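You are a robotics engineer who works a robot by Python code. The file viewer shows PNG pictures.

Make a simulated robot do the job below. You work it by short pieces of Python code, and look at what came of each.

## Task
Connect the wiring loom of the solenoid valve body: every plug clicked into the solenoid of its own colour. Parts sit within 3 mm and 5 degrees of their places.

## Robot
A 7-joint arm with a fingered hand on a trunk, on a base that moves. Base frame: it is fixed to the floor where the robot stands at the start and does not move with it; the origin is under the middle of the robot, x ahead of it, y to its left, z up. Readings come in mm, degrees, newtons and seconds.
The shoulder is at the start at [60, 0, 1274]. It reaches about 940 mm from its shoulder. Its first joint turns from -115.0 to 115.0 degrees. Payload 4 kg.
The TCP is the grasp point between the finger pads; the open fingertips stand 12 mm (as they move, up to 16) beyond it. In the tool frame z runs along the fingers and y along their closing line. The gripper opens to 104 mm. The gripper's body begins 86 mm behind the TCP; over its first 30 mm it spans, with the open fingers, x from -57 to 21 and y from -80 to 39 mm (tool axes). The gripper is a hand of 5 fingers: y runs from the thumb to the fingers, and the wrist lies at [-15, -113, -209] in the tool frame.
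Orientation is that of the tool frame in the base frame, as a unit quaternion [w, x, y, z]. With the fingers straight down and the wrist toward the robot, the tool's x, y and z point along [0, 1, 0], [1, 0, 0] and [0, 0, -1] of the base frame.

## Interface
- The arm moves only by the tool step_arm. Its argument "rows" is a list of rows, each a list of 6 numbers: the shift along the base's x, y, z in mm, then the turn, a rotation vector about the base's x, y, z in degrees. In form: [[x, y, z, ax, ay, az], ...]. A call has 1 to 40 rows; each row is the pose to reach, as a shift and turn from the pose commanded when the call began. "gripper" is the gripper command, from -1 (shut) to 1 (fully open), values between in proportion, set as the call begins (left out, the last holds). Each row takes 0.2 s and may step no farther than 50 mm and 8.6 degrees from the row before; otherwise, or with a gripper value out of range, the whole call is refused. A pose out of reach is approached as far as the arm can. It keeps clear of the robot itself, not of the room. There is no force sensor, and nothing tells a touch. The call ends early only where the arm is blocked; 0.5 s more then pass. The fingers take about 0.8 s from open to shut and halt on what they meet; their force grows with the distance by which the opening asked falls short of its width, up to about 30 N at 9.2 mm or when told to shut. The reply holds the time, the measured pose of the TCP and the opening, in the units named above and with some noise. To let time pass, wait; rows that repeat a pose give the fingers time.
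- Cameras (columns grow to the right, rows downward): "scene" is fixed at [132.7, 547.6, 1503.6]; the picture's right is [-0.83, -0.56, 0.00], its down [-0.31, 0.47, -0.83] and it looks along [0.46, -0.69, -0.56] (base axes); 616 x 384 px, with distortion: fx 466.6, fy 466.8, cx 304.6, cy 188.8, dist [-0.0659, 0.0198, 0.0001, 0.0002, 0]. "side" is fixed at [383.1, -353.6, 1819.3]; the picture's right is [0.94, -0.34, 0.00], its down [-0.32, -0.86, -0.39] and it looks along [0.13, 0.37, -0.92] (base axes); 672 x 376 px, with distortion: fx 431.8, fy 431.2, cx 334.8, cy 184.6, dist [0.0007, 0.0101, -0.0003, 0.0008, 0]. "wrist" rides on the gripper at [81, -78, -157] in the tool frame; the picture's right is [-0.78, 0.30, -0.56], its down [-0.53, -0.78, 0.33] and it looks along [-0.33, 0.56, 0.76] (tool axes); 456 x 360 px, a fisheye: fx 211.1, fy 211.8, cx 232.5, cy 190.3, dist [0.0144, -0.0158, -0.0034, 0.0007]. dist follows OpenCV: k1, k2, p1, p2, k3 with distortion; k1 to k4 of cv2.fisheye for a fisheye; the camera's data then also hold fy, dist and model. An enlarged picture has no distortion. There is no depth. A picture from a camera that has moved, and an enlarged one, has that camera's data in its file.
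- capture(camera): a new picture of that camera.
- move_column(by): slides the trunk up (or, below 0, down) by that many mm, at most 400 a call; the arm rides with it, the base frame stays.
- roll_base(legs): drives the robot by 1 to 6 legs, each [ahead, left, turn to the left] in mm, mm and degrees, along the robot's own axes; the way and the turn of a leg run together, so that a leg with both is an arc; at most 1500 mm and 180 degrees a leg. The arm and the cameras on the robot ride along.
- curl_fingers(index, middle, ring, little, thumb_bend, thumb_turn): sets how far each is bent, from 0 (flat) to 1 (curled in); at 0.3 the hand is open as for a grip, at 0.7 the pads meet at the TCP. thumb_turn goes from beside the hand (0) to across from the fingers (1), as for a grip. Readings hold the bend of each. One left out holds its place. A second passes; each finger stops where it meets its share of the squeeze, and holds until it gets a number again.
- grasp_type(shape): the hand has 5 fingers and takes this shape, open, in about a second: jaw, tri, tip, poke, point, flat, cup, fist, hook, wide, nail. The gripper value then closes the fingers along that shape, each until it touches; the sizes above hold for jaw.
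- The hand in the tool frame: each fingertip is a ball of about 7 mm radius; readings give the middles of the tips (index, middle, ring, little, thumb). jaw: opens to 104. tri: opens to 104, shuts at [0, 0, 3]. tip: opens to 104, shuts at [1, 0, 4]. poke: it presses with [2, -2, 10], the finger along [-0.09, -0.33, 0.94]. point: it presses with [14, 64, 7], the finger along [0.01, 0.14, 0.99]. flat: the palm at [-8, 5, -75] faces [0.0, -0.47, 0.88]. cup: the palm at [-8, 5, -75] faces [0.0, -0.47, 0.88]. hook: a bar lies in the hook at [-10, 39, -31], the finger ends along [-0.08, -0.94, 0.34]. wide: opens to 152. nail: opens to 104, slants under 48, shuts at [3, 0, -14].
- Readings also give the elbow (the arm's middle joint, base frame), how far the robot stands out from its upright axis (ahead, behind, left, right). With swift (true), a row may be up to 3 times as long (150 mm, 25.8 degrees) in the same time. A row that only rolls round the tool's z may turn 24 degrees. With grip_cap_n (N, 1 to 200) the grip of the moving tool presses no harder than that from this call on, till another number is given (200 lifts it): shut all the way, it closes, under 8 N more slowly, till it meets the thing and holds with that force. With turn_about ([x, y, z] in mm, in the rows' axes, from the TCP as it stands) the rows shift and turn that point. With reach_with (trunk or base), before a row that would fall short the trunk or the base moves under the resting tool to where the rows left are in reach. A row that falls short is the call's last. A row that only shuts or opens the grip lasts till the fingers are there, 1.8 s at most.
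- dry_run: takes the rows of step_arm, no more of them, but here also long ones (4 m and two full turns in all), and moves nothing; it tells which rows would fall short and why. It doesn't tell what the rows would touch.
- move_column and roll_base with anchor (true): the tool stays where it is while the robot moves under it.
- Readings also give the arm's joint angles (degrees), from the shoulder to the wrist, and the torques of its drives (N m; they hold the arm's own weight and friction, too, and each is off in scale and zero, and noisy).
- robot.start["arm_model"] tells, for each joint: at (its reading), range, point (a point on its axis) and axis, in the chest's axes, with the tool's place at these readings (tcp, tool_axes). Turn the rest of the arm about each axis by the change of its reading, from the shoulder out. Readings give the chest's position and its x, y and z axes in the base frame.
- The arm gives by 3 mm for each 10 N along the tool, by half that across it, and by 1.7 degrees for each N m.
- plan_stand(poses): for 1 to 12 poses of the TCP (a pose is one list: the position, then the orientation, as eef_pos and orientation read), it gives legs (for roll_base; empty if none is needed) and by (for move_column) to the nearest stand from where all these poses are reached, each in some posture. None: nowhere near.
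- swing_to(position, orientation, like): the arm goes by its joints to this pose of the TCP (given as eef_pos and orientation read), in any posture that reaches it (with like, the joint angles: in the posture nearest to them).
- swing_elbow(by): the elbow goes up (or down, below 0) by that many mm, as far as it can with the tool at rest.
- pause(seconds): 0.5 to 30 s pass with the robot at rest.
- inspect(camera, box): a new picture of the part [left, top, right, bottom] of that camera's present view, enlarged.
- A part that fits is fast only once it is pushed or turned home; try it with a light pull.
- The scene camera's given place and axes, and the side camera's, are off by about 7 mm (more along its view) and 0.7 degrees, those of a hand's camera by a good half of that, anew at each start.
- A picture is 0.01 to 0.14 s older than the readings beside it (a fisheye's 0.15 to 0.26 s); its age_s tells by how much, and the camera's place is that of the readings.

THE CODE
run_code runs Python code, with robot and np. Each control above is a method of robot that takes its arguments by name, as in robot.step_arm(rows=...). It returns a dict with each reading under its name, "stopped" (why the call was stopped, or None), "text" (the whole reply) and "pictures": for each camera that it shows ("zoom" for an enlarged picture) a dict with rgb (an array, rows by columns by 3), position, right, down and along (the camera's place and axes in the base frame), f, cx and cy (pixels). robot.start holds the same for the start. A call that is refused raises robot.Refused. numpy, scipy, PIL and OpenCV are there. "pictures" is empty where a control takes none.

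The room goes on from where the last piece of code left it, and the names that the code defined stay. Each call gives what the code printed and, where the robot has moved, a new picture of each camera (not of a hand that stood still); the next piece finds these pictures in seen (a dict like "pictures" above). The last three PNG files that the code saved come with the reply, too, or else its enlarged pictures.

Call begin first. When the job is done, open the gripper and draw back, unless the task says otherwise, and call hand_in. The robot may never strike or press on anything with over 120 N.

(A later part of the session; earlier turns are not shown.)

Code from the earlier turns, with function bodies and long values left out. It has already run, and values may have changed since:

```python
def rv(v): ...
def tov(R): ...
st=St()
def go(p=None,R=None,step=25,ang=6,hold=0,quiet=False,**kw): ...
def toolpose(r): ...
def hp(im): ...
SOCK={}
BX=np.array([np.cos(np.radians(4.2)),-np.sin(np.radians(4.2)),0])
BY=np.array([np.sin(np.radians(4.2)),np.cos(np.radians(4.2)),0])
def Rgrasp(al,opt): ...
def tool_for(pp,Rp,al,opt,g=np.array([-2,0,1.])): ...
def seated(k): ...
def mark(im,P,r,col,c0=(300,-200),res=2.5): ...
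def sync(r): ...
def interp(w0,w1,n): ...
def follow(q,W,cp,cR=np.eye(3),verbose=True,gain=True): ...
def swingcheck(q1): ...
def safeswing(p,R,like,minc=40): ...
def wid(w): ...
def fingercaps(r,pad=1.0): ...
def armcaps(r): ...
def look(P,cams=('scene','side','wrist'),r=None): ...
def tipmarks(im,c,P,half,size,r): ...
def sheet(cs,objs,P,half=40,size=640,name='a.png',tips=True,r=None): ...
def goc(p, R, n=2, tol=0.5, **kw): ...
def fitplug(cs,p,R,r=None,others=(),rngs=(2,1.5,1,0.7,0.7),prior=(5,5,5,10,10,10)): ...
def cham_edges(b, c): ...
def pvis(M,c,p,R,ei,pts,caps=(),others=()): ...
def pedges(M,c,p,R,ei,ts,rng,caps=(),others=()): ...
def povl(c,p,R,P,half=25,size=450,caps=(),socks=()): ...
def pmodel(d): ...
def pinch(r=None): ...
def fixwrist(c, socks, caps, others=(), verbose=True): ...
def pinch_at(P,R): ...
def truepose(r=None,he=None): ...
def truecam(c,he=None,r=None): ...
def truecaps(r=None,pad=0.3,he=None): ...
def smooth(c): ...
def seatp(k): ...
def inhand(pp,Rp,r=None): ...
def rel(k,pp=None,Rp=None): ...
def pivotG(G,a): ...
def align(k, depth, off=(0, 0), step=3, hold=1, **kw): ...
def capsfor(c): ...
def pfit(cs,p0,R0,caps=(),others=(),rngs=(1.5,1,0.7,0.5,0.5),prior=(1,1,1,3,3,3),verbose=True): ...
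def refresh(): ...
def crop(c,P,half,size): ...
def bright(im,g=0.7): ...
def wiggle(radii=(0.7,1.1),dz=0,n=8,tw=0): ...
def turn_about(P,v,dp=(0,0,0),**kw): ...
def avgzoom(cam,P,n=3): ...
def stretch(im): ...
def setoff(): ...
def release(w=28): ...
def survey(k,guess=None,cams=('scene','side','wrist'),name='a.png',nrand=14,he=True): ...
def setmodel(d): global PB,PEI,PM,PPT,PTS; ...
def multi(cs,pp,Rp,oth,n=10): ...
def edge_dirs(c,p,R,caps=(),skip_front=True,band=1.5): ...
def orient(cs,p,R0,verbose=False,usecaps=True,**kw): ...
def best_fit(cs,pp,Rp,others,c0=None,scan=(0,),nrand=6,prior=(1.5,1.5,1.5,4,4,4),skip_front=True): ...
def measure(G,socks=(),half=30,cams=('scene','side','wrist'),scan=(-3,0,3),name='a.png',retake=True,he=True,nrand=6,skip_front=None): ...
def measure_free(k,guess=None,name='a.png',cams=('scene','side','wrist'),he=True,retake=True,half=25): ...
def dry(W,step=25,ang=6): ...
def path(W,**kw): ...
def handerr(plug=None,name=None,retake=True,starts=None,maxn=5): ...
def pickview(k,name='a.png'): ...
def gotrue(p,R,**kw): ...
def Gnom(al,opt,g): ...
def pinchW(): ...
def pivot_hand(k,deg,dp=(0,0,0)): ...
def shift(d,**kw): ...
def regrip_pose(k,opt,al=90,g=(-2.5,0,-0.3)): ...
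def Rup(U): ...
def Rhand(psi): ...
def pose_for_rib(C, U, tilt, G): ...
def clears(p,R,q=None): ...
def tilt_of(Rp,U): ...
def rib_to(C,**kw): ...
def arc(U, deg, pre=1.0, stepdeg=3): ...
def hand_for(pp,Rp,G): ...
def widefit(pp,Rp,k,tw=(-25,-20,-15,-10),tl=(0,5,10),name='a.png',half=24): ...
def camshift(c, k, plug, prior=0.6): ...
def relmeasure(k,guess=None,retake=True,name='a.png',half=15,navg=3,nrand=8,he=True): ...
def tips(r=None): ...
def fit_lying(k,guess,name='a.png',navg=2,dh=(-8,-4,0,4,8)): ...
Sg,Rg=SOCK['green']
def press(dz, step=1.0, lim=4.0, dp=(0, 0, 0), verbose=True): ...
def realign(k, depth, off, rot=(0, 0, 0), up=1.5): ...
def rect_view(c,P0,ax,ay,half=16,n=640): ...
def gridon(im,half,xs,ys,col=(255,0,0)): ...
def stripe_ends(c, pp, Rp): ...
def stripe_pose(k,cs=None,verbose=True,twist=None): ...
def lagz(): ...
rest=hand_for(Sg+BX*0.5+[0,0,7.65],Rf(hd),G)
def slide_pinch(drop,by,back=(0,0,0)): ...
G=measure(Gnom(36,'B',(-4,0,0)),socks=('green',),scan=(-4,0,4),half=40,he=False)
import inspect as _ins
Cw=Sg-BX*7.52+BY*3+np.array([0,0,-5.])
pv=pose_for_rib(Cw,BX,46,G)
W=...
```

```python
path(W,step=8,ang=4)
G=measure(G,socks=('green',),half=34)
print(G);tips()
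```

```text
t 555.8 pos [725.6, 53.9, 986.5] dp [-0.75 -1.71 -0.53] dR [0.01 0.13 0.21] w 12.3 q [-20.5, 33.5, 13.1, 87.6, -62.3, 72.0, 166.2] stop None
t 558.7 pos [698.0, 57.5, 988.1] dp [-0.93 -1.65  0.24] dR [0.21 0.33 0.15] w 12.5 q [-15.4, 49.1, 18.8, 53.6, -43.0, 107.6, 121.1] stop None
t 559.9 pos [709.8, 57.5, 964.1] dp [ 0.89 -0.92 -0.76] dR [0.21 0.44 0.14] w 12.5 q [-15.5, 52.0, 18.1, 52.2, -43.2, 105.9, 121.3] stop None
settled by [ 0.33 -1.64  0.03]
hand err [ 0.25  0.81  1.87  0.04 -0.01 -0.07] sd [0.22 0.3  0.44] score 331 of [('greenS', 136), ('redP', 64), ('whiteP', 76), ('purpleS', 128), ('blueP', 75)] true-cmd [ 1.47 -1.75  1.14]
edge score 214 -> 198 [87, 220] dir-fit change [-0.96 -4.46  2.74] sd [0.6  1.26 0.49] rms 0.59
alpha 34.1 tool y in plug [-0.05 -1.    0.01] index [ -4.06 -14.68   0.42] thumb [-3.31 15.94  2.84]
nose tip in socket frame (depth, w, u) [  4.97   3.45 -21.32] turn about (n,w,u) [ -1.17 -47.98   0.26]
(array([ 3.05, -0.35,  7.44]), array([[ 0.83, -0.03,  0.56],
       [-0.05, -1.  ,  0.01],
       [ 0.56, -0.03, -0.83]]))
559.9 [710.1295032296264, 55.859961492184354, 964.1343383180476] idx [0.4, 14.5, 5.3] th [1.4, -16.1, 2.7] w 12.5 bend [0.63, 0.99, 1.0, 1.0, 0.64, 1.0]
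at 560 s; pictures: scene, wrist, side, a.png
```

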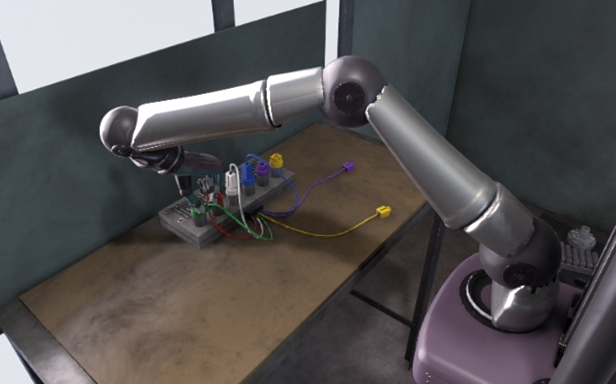

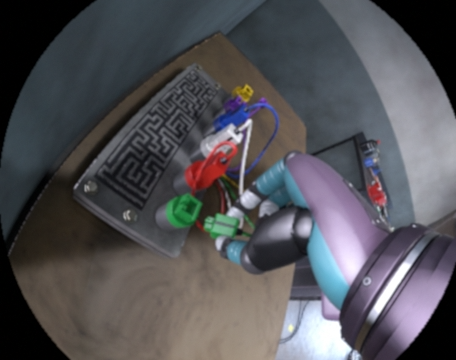

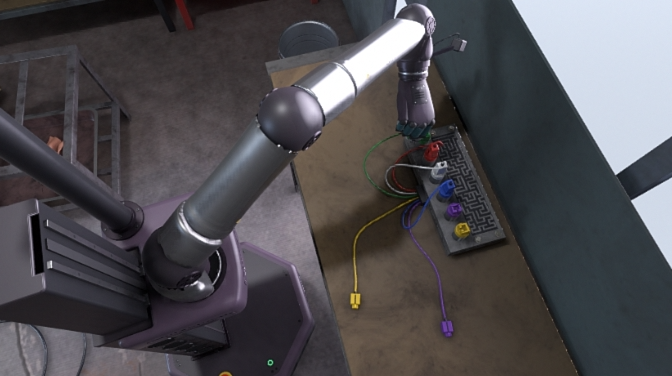

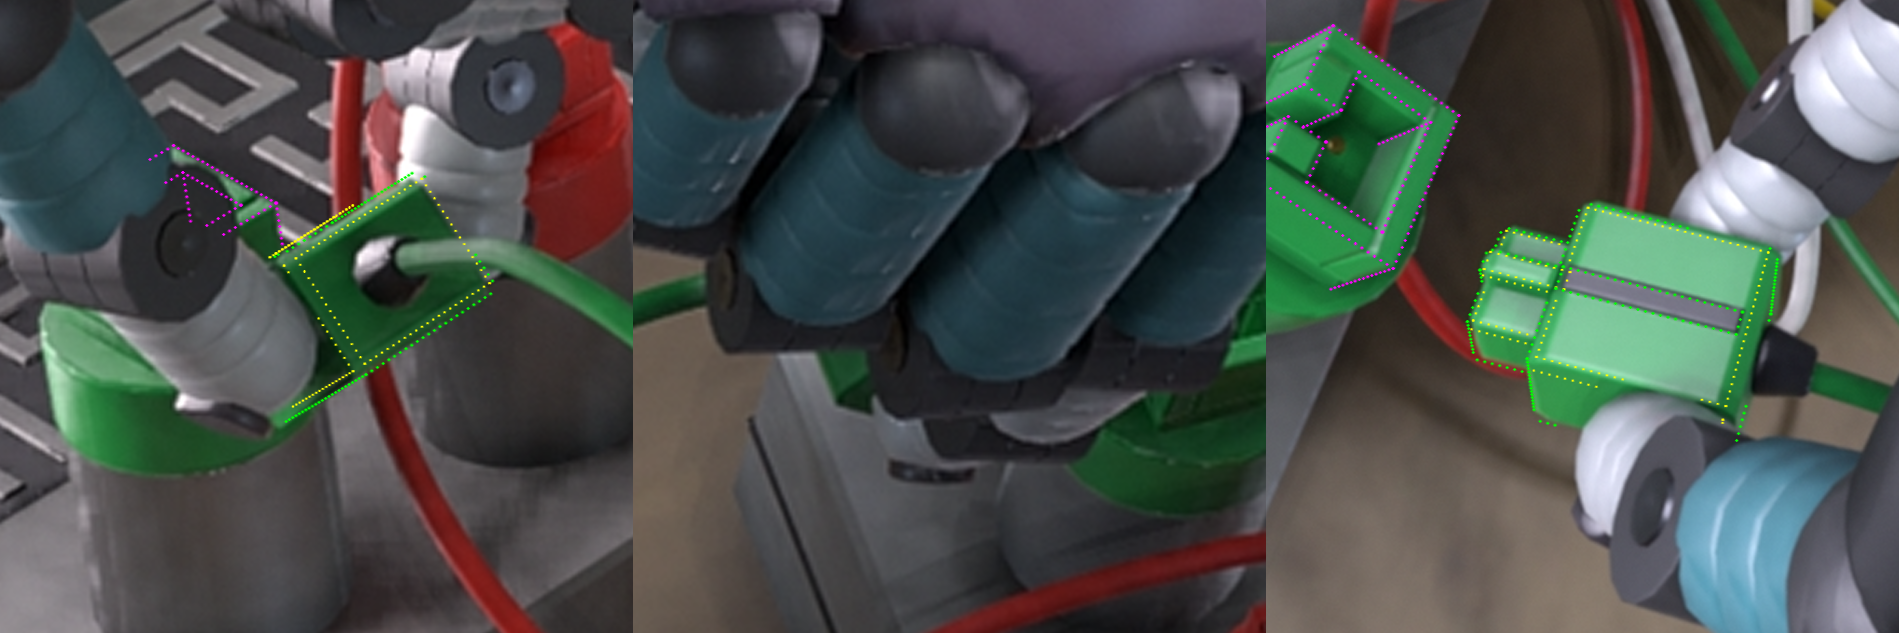

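```python
setoff()
Cw=Sg-BX*7.52+BY*3+np.array([0,0,-3.2])
rib_to(Cw-BX*4,step=3,hold=1)
shift(BX*3.7,step=1.5,hold=1)
arc(BX,24,pre=1.3)
Gg=(G[0],G[1])
```

```text
offset true - commanded [ 1.47 -1.75  1.14]
rib move [ 4.59 -0.89 -4.14]
t 560.9 pos [713.5, 56.1, 960.8] dp [ 0.01 -1.43  0.08] dR [0.2  0.33 0.03] w 12.5 q [-15.5, 52.8, 17.9, 51.3, -43.3, 105.8, 121.0] stop None
t 561.9 pos [715.7, 54.3, 960.4] dp [-1.48 -2.96 -0.32] dR [0.21 0.45 0.14] w 12.6 q [-15.5, 53.5, 17.7, 50.1, -43.5, 106.0, 120.3] stop None
t 564.3 pos [724.2, 56.1, 969.6] dp [-0.67 -0.6   0.27] dR [0.21 0.45 0.14] w 12.6 q [-16.0, 54.6, 17.2, 46.5, -43.9, 107.7, 118.4] stop None
arc shift [ 7.69 -0.56  8.61]
at 564 s; pictures: scene, wrist, side
```

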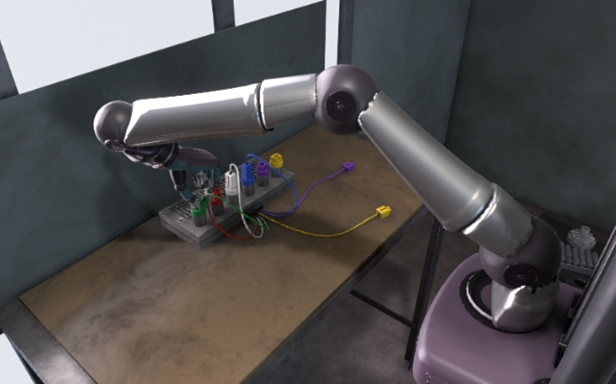

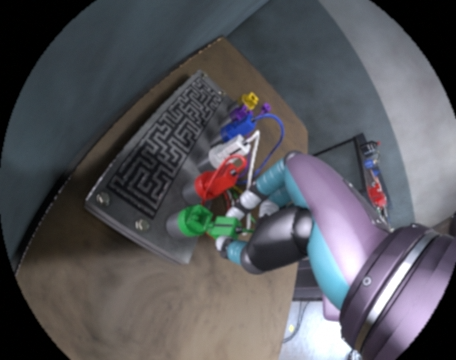

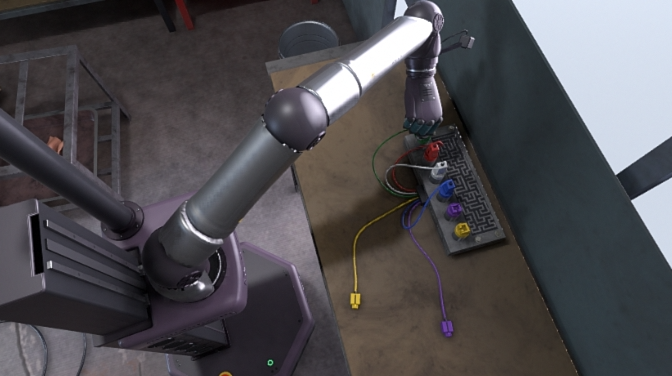

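```python
G=measure(Gg,socks=('green',),half=34,scan=(-28,-24,-20,-16,-10,0,10,16,20,24,28))
print(G);tips()
```

```text
settled by [ 1.91 -2.08 -0.53]
hand err [ 0.48  1.01 -0.07  0.08  0.02 -0.06] sd [0.25 0.27 0.43] score 320 of [('greenS', 104), ('redP', 61), ('whiteP', 86), ('purpleS', 141), ('blueP', 82)] true-cmd [ 1.73 -1.67 -0.34]
edge score 204 -> 181 [104, 156] dir-fit change [ 0.84 -4.62  0.6 ] sd [0.4  0.73 0.4 ] rms 0.43
alpha 57.7 tool y in plug [-0.06 -1.   -0.  ] index [ -1.85 -15.02   0.8 ] thumb [-2.12 14.94  0.96]
nose tip in socket frame (depth, w, u) [  5.3    3.32 -13.84] turn about (n,w,u) [ -0.77 -24.48   0.67]
(array([ 0.26, -0.6 ,  6.59]), array([[ 0.53, -0.03,  0.85],
       [-0.06, -1.  , -0.  ],
       [ 0.84, -0.05, -0.53]]))
564.3 [726.1135317432247, 54.01516915547117, 969.0718110980305] idx [0.4, 14.5, 5.3] th [-0.5, -15.4, 3.6] w 12.6 bend [0.63, 0.99, 1.0, 1.0, 0.64, 1.0]
at 564 s; pictures: a.png
```

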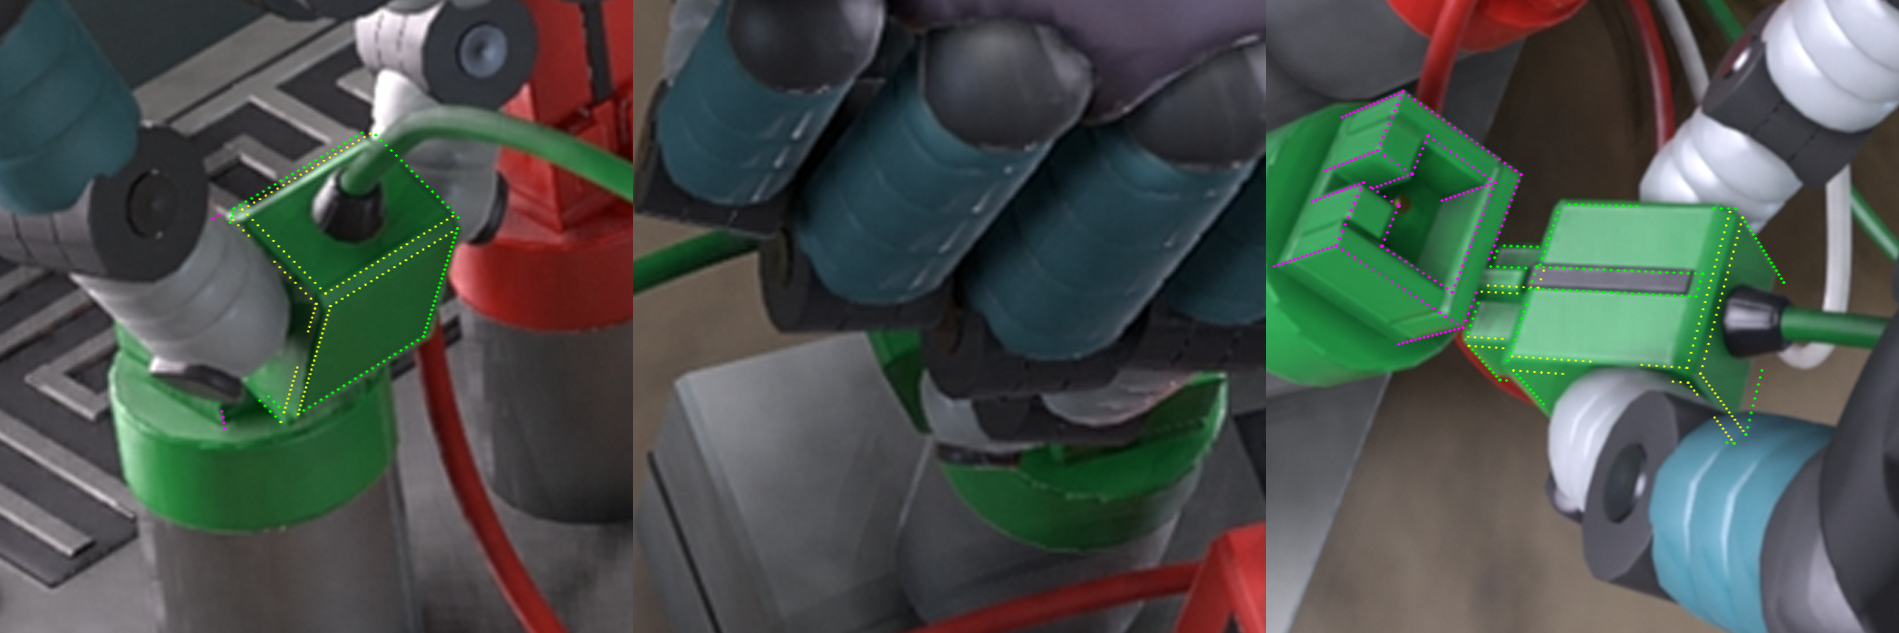

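```python
shift(np.array([0,0,-2.]),step=1.5,hold=1)
arc(BX,22,pre=0.5)
Gg=pivotG(G,22)
print(np.degrees(np.arcsin(Gg[1][2,0])))
G=measure(Gg,socks=('green',),half=30,scan=(-6,-3,0,3,6))
print(G);tips()
```

```text
t 565.4 pos [724.9, 54.5, 967.4] dp [ 0.03 -2.2   0.07] dR [0.21 0.45 0.14] w 11.3 q [-15.9, 54.6, 17.2, 46.8, -43.8, 107.4, 118.6] stop None
t 567.5 pos [732.0, 56.6, 971.6] dp [-0.63  0.47 -0.28] dR [0.21 0.45 0.14] w 11.3 q [-16.2, 55.9, 16.7, 43.5, -44.3, 108.7, 116.9] stop None
arc shift [ 7.75 -0.57  4.54]
79.32014618522294
settled by [ 1.11 -3.92  0.6 ]
hand err [ 0.83  1.46 -0.64  0.07  0.01 -0.11] sd [0.27 0.26 0.42] score 345 of [('greenS', 137), ('redP', 61), ('whiteP', 80), ('purpleS', 145), ('blueP', 86)] true-cmd [ 1.32 -1.98 -0.32]
edge score 172 -> 161 [110, 6, 129] dir-fit change [ 1.59  0.66 -0.21] sd [0.39 0.62 0.32] rms 0.79
alpha 82.0 tool y in plug [-0.02 -1.   -0.  ] index [ -1.98 -15.06   1.13] thumb [-3.69 15.36  2.26]
nose tip in socket frame (depth, w, u) [  4.91   2.17 -15.08] turn about (n,w,u) [ 0.17 -0.1  -1.55]
(array([-0.53, -0.59,  7.2 ]), array([[ 0.14, -0.01,  0.99],
       [-0.02, -1.  , -0.  ],
       [ 0.99, -0.01, -0.14]]))
567.5 [733.1129016000483, 52.682878148514135, 972.1979501783427] idx [0.4, 14.5, 5.3] th [1.1, -15.9, 3.0] w 11.3 bend [0.63, 0.99, 1.0, 1.0, 0.65, 1.0]
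at 568 s; pictures: scene, wrist, side, a.png
```

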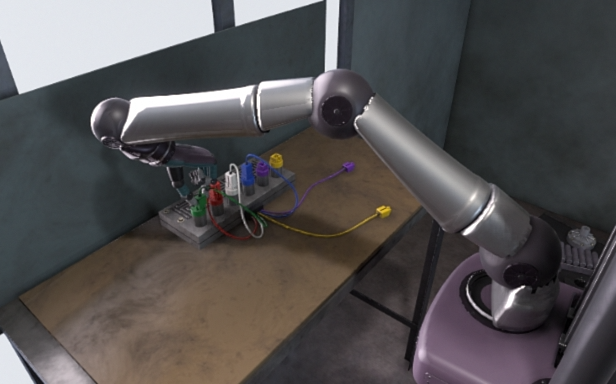

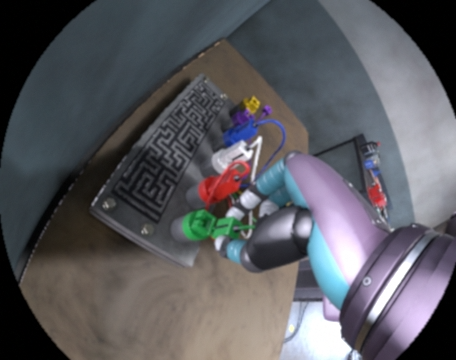

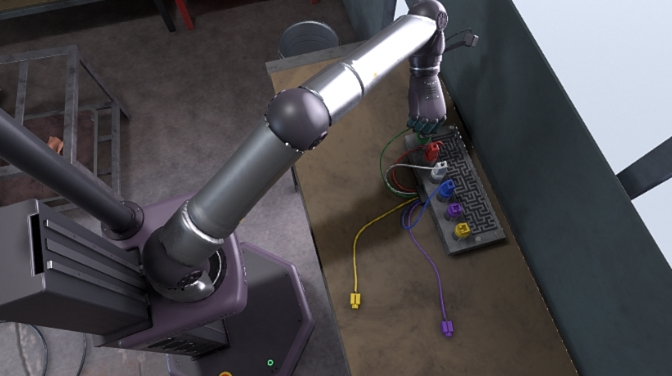

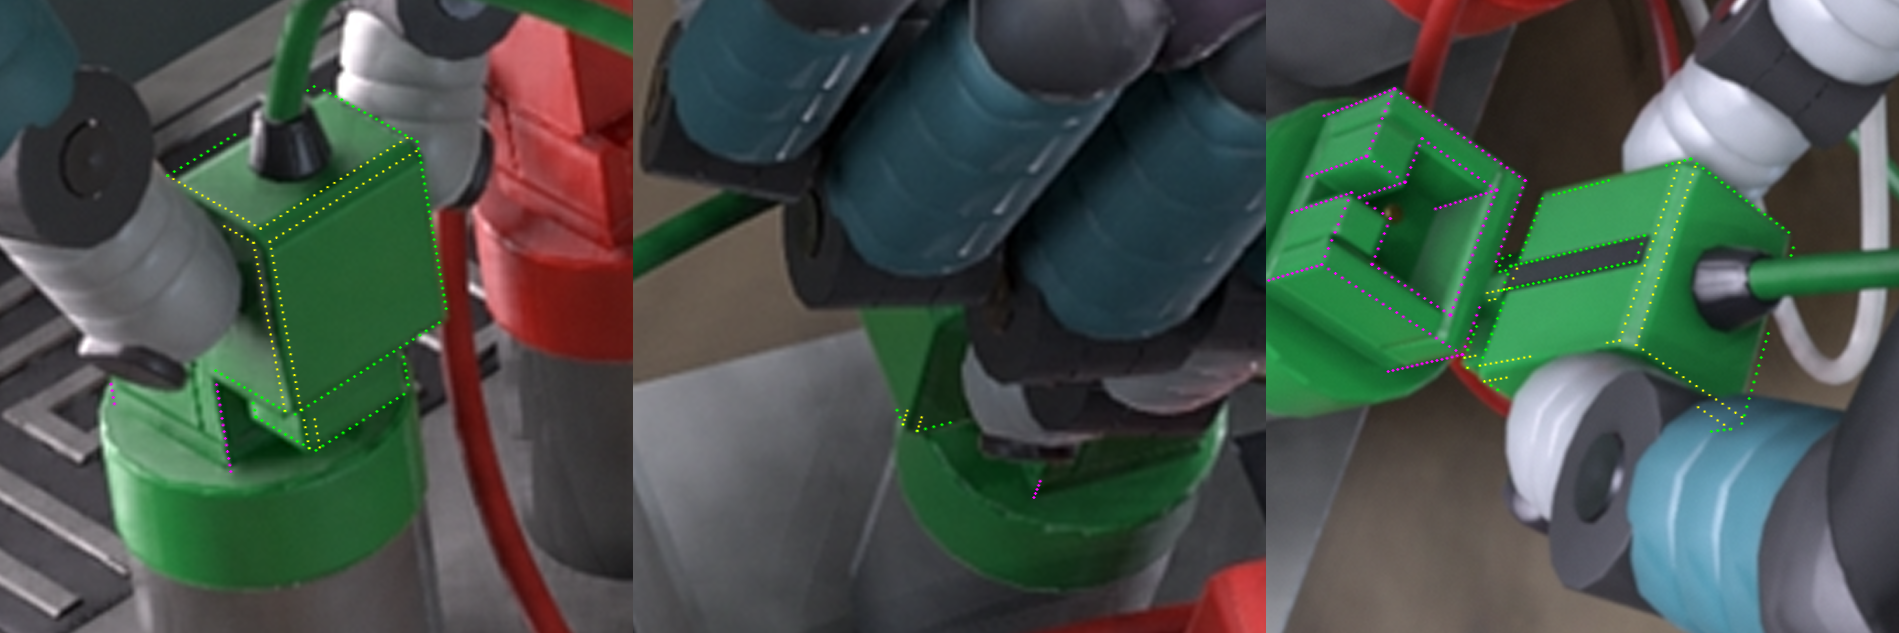

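```python
pivot_hand('green',11,BX*0.6)
go(gripper=-1,grip_cap_n=11,hold=3,quiet=True);tips()
go(st.p-BX*5,step=1.5,hold=1,quiet=True)
go(st.p+[0,0,10],step=3,hold=2)
Gg=pivotG(G,3)
G=measure(Gg,socks=('green',),half=30,scan=(-4,0,4,8))
print(G);tips()
```

```text
t 568.8 pos [732.1, 56.4, 971.2] dp [-0.33  0.26 -0.57] dR [-0.08  0.21  0.18] w 9.7 q [-16.7, 48.8, 15.7, 56.7, -45.6, 97.5, 128.3] stop None
569.7 [732.2, 56.4, 971.4] idx [0.3, 12.5, 5.0] th [-1.2, -17.3, 2.5] w 9.5 bend [0.64, 0.99, 1.0, 1.0, 0.65, 1.0]
t 572.2 pos [728.2, 56.3, 981.2] dp [ 0.76 -0.21 -0.57] dR [-0.09  0.1   0.3 ] w 9.6 q [-16.0, 47.7, 17.6, 57.2, -46.5, 98.7, 128.6] stop None
settled by [ 0.3  -2.13  1.67]
hand err [ 1.78  1.3  -1.18  0.08 -0.   -0.12] sd [0.19 0.25 0.48] score 353 of [('greenS', 134), ('redP', 61), ('whiteP', 89), ('purpleS', 159), ('blueP', 68)] true-cmd [ 2.84 -1.04 -0.08]
edge score 171 -> 165 [105, 5, 138] dir-fit change [ 0.43 -0.85  1.34] sd [0.37 0.56 0.35] rms 0.77
alpha 84.0 tool y in plug [-0.05 -1.   -0.07] index [ -3.37 -13.32   1.8 ] thumb [-4.51 16.59  2.6 ]
nose tip in socket frame (depth, w, u) [ -4.42   4.05 -15.98] turn about (n,w,u) [-3.42 -9.21  0.07]
(array([-2.12, -0.82,  7.97]), array([[ 0.1 , -0.07,  0.99],
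       [-0.05, -1.  , -0.07],
       [ 0.99, -0.04, -0.1 ]]))
572.2 [728.4975154855005, 54.169897010596316, 982.8692935879452] idx [0.3, 12.5, 5.0] th [-1.2, -17.3, 2.5] w 9.6 bend [0.64, 0.99, 1.0, 1.0, 0.65, 1.0]
at 572 s; pictures: scene, wrist, side, a.png
```

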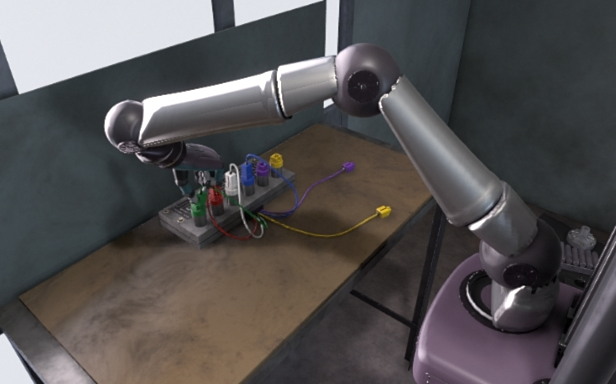

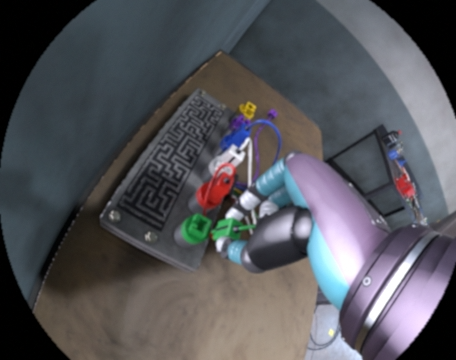

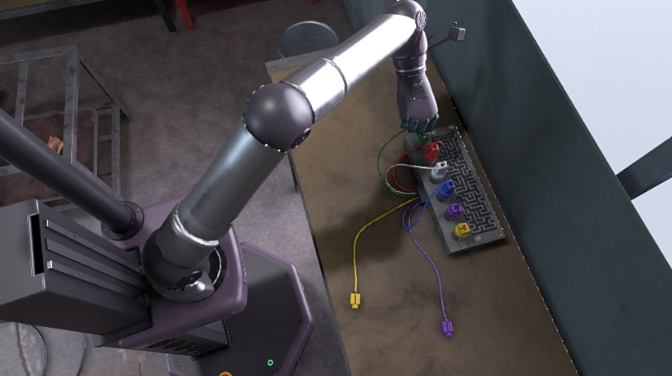

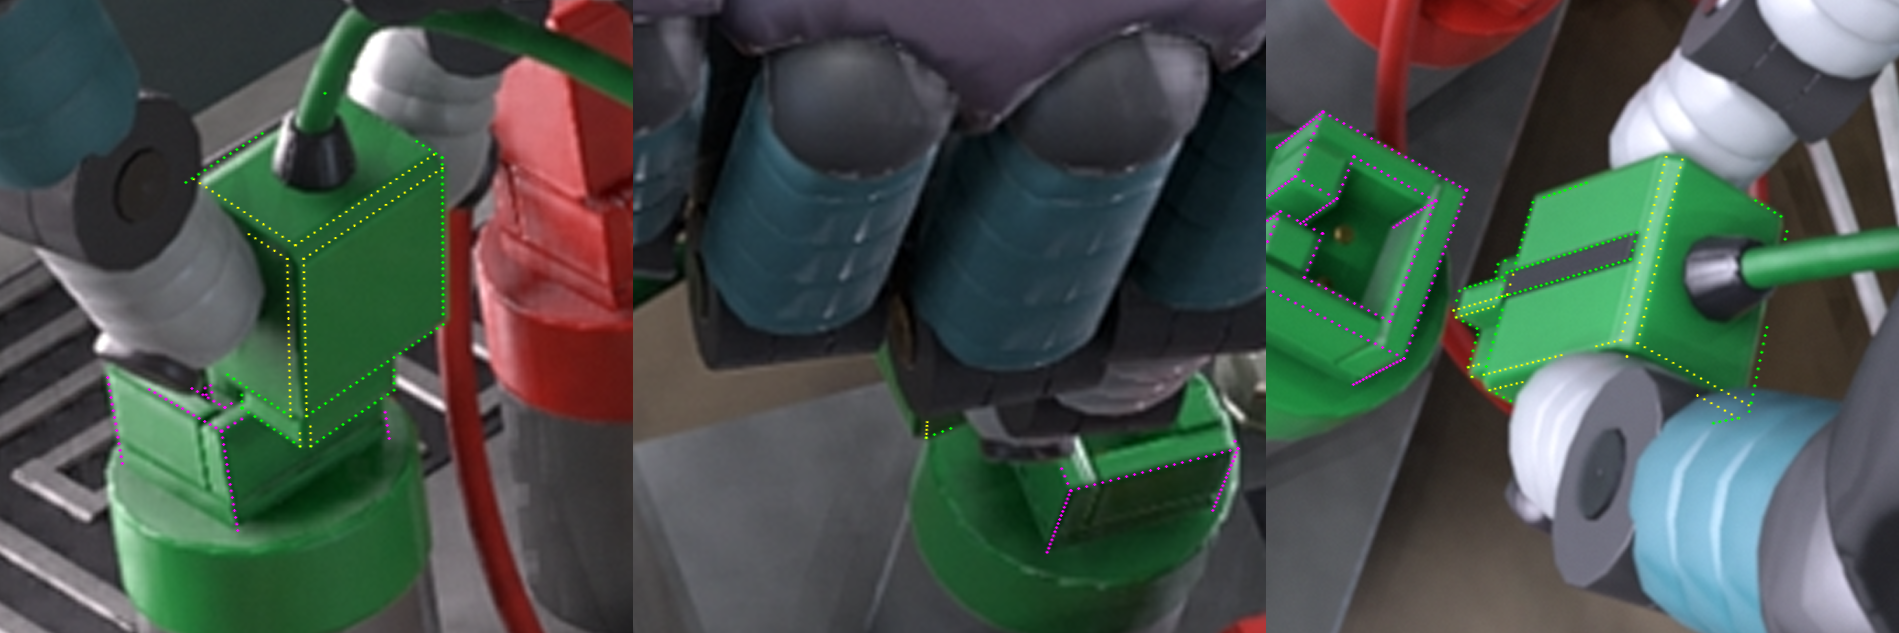

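```python
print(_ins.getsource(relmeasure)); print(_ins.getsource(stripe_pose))
align('green',-5,step=4)
G=measure(G,socks=('green',),half=26,scan=(0,))
tips()
```

```text
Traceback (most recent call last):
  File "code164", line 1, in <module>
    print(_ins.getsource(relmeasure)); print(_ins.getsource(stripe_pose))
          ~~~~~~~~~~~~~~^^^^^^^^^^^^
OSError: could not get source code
at 572 s; pictures: none, as the robot has not moved
```

```python
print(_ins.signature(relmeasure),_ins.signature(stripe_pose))
align('green',-5,step=4)
G=measure(G,socks=('green',),half=26,scan=(0,))
tips()
```

```text
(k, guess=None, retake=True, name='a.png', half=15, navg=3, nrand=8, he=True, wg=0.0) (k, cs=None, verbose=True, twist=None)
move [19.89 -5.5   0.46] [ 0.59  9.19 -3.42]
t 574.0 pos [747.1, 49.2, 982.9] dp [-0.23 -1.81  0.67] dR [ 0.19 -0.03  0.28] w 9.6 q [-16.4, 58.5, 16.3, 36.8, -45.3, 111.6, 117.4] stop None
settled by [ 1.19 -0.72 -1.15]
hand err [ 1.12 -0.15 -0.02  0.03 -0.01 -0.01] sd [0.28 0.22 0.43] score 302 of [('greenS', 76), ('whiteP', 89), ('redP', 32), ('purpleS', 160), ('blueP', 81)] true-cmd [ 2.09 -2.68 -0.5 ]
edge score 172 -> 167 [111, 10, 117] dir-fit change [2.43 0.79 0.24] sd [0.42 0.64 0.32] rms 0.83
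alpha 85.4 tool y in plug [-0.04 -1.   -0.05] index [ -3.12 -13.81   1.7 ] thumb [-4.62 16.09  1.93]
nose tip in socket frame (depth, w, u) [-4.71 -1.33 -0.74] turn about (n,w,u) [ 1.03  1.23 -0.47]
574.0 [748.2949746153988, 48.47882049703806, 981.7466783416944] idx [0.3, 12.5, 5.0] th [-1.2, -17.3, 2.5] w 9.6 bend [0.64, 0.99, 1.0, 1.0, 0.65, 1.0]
at 574 s; pictures: scene, wrist, side, a.png
```

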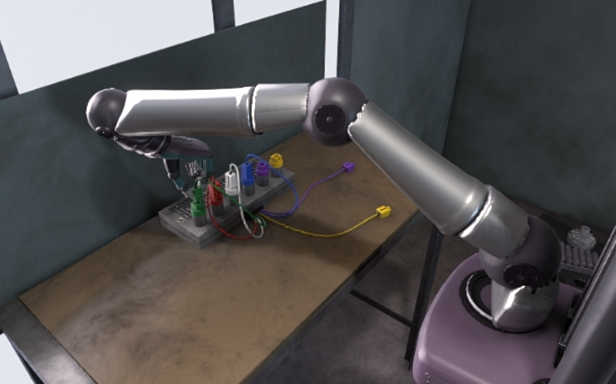

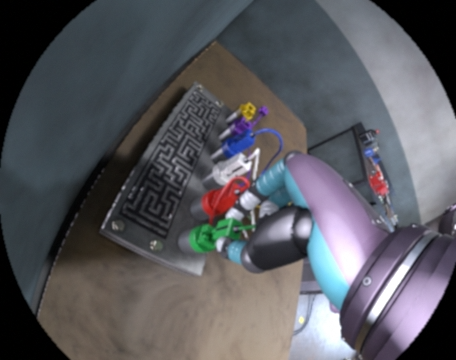

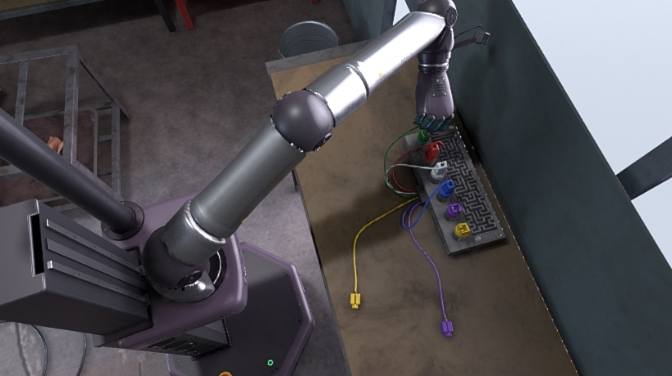

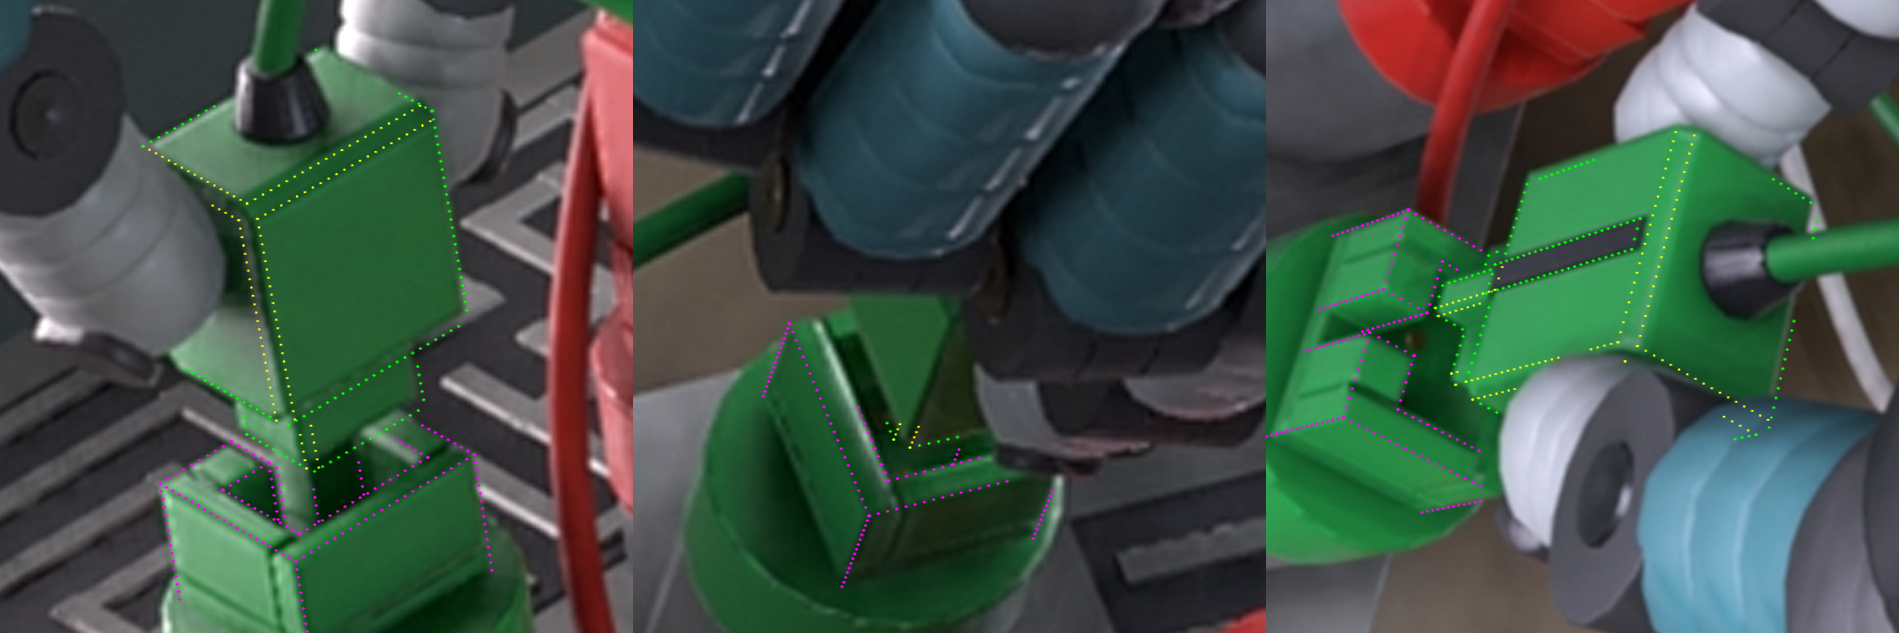

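```python
align('green',-2.5,step=2,hold=2)
out=relmeasure('green',st.plug,half=17)
print(st.plug); 
```

```text
move [ 0.27  1.15 -2.16] [ 0.38 -1.26  1.03]
t 574.9 pos [747.6, 50.4, 981.5] dp [-0.   -1.76  1.43] dR [-0.22  0.33  0.2 ] w 9.6 q [-16.3, 57.3, 16.4, 39.3, -45.4, 109.5, 118.3] stop None
settled by [ 2.03 -0.96 -1.29]
hand err [ 0.11  0.48 -0.28 -0.05 -0.02 -0.08] sd [0.28 0.24 0.45] score 305 of [('greenS', 71), ('whiteP', 89), ('purpleS', 158), ('redP', 37), ('blueP', 80)] true-cmd [ 2.14 -2.24 -0.14]
scene shift [ 0.14 -0.31] n 109
side shift [0.15 0.09] n 63
wrist shift [-0.13 -0.07] n 77
edge fit 179 [100, 7, 131]
nose tip in socket frame (depth, w, u) [-2.75 -0.45  0.14] turn about (n,w,u) [-3.17 -0.01 -1.1 ]
dir fit [-1.06  0.23 -0.55] sd [0.45 0.61 0.38]
mixed 177
nose tip in socket frame (depth, w, u) [-2.67 -0.46  0.1 ] turn about (n,w,u) [-3.18  0.01 -1.08]
alpha 85.2 tool y in plug [-0.03 -0.99 -0.11] index [ -3.16 -13.42   0.84] thumb [-5.01 16.4   2.79]
(array([747.43,  50.69, 972.07]), array([[-0.  ,  0.02,  1.  ],
       [-0.02,  1.  , -0.02],
       [-1.  , -0.02, -0.  ]]))
at 575 s; pictures: scene, wrist, side, a.png
```

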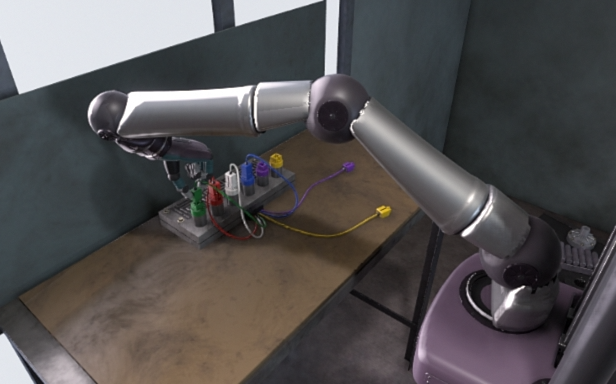

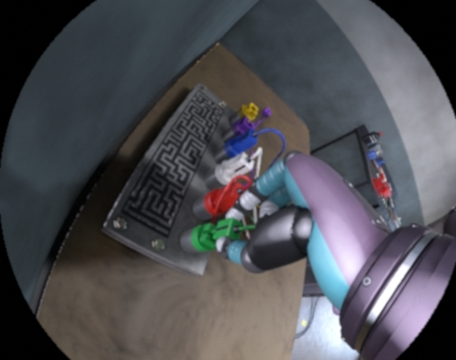

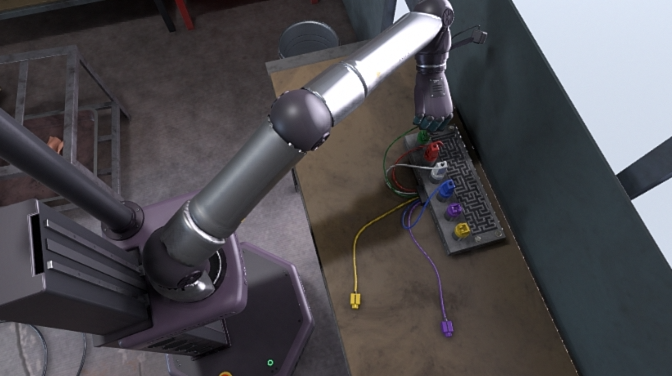

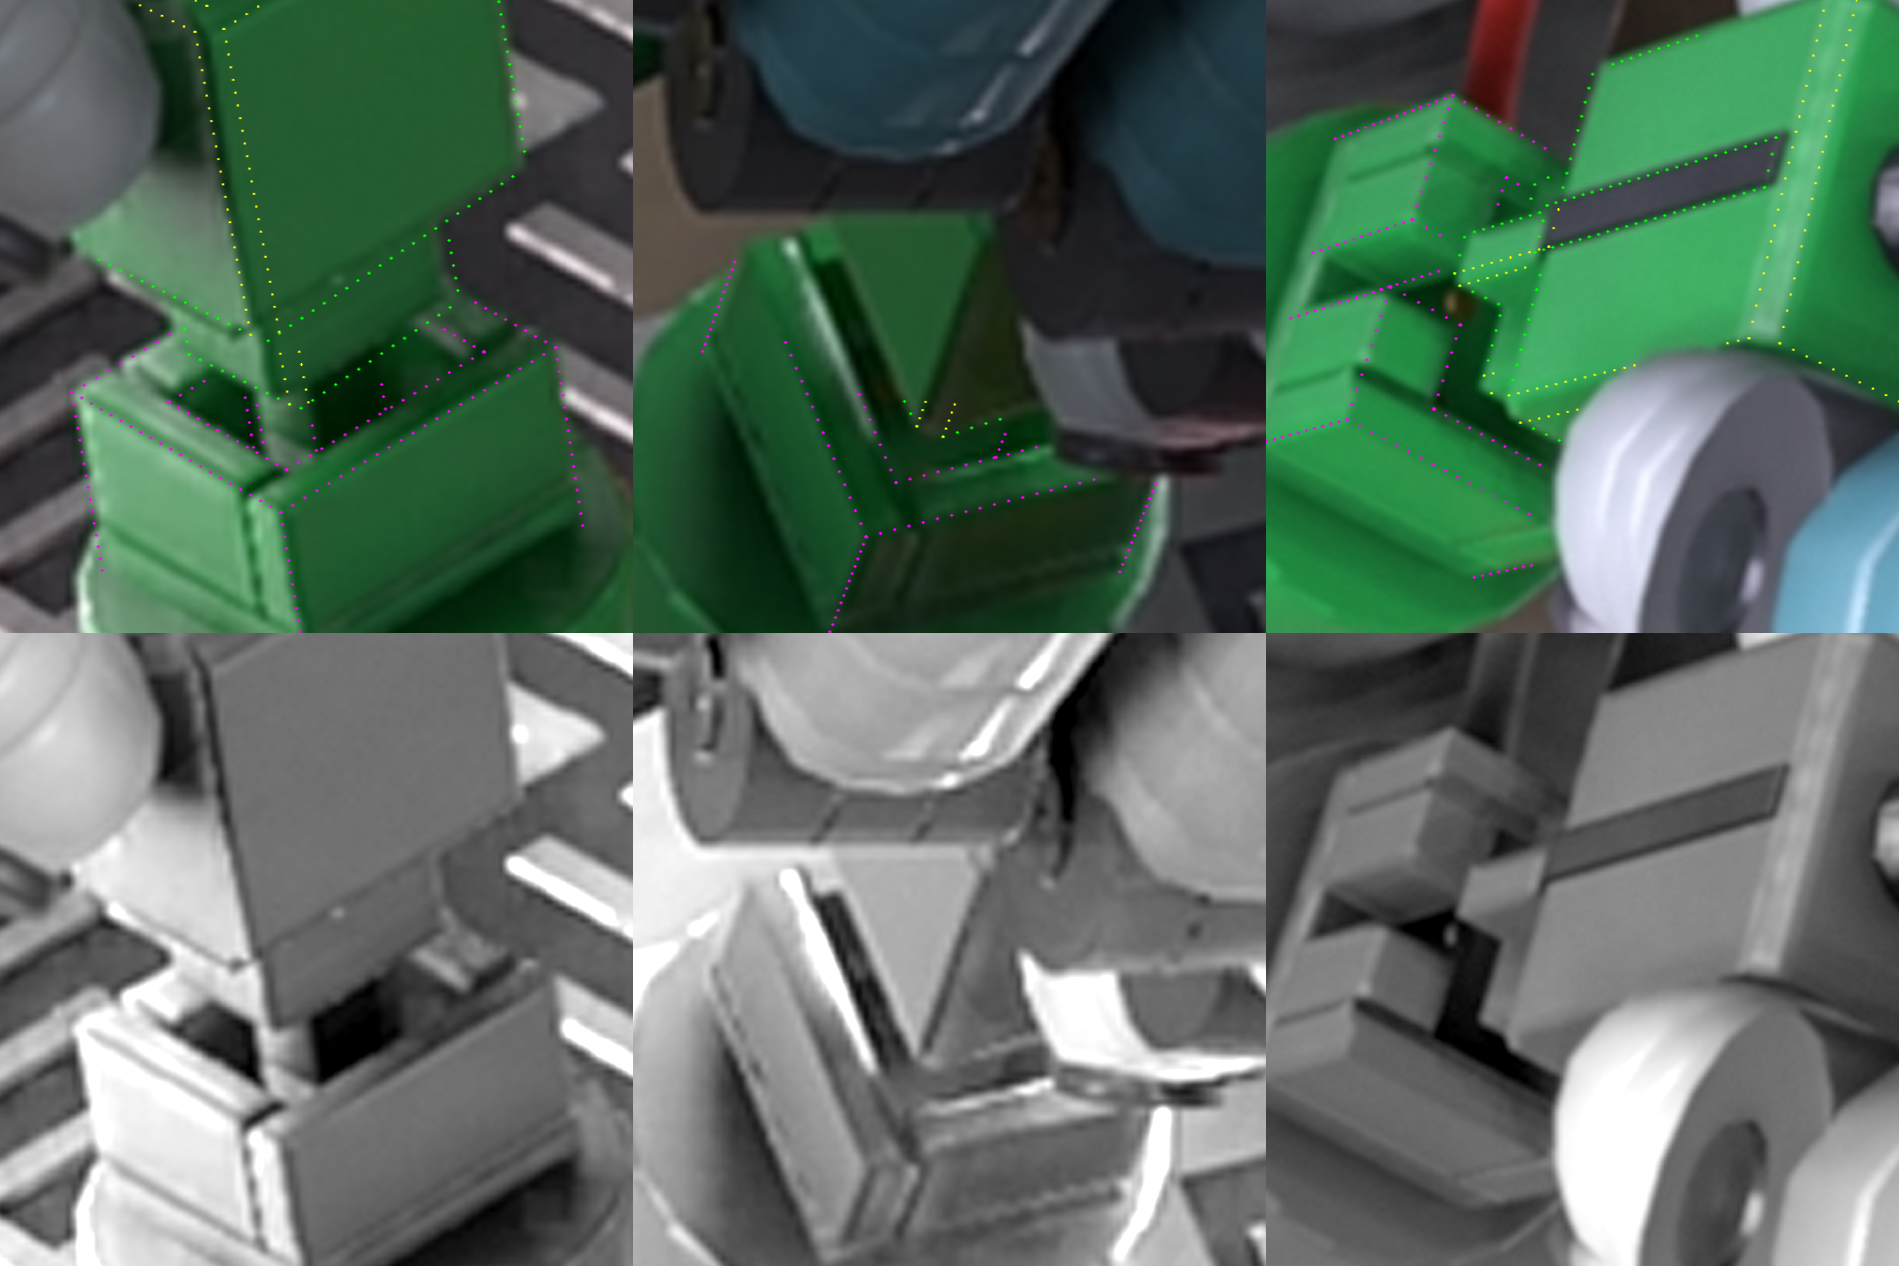

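```python
S,Rs=SOCK['green']
Rp=Rs@rv([-1.2,0,-0.7]);st.plug=(S+Rs@[-2.7,-0.45,0.1]-Rp@[18.8,0,0],Rp)
align('green',-1.5,step=1,hold=2)
z_hover=st.p[2]
press(6,1.0)
out=relmeasure('green',(st.plug[0]+[0,0,-4.0],st.plug[1]),half=17)
tips()
```

```text
move [-0.1   0.08 -1.21] [ 0.7  -0.05 -1.2 ]
t 575.8 pos [748.2, 49.9, 979.5] dp [ 0.7  -2.34  0.64] dR [-0.06  0.19  0.1 ] w 9.6 q [-15.9, 57.4, 16.6, 39.0, -44.6, 109.6, 119.1] stop None
977.9 z lag 0.4 scissor 0.0 [ 0.3 12.5  5. ] [ -1.2 -17.3   2.5] 9.6
976.9 z lag -0.3 scissor 0.0 [ 0.3 12.5  5. ] [ -1.2 -17.3   2.5] 9.6
975.9 z lag 0.4 scissor -0.4 [ 0.3 12.5  5. ] [ -0.8 -15.8   2.7] 9.6
974.9 z lag 0.2 scissor -0.2 [ 0.5 11.2  4.7] [ -0.8 -15.8   2.7] 10.3
973.9 z lag 1.5 scissor 0.5 [ 1.2 11.9  3.6] [ -0.8 -15.8   2.7] 10.6
972.9 z lag 2.3 scissor 0.5 [ 1.2 11.9  3.6] [ -0.8 -15.8   2.7] 10.6
settled by [ 0.83 -0.48 -0.7 ]
hand err [ 0.44 -0.21  0.48 -0.03  0.02 -0.09] sd [0.45 0.51 0.64] score 349 of [('whiteP', 91), ('purpleS', 159), ('redP', 33), ('blueP', 70), ('yellowS', 152)] true-cmd [ 1.77 -2.53  2.12]
scene shift [ 0.22 -0.26] n 100
side shift [ 0.14 -0.08] n 25
wrist shift [-0.18 -0.01] n 53
edge fit 170 [88, 7, 124]
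nose tip in socket frame (depth, w, u) [ 1.21 -0.84 -0.56] turn about (n,w,u) [-3.54  0.97 -1.41]
dir fit [-0.47  1.01 -0.49] sd [0.44 0.77 0.45]
mixed 173
nose tip in socket frame (depth, w, u) [ 1.16 -0.82 -0.57] turn about (n,w,u) [-3.52  0.94 -1.41]
alpha 86.1 tool y in plug [-0.01 -0.99 -0.13] index [ -3.16 -12.85   1.48] thumb [-4.05 14.87  3.23]
579.4 [748.8284145664264, 49.92061448504808, 974.4990988095672] idx [1.2, 11.9, 3.6] th [-0.8, -15.8, 2.7] w 10.6 bend [0.65, 1.0, 1.0, 1.0, 0.64, 1.0]
at 579 s; pictures: scene, wrist, side, a.png
```

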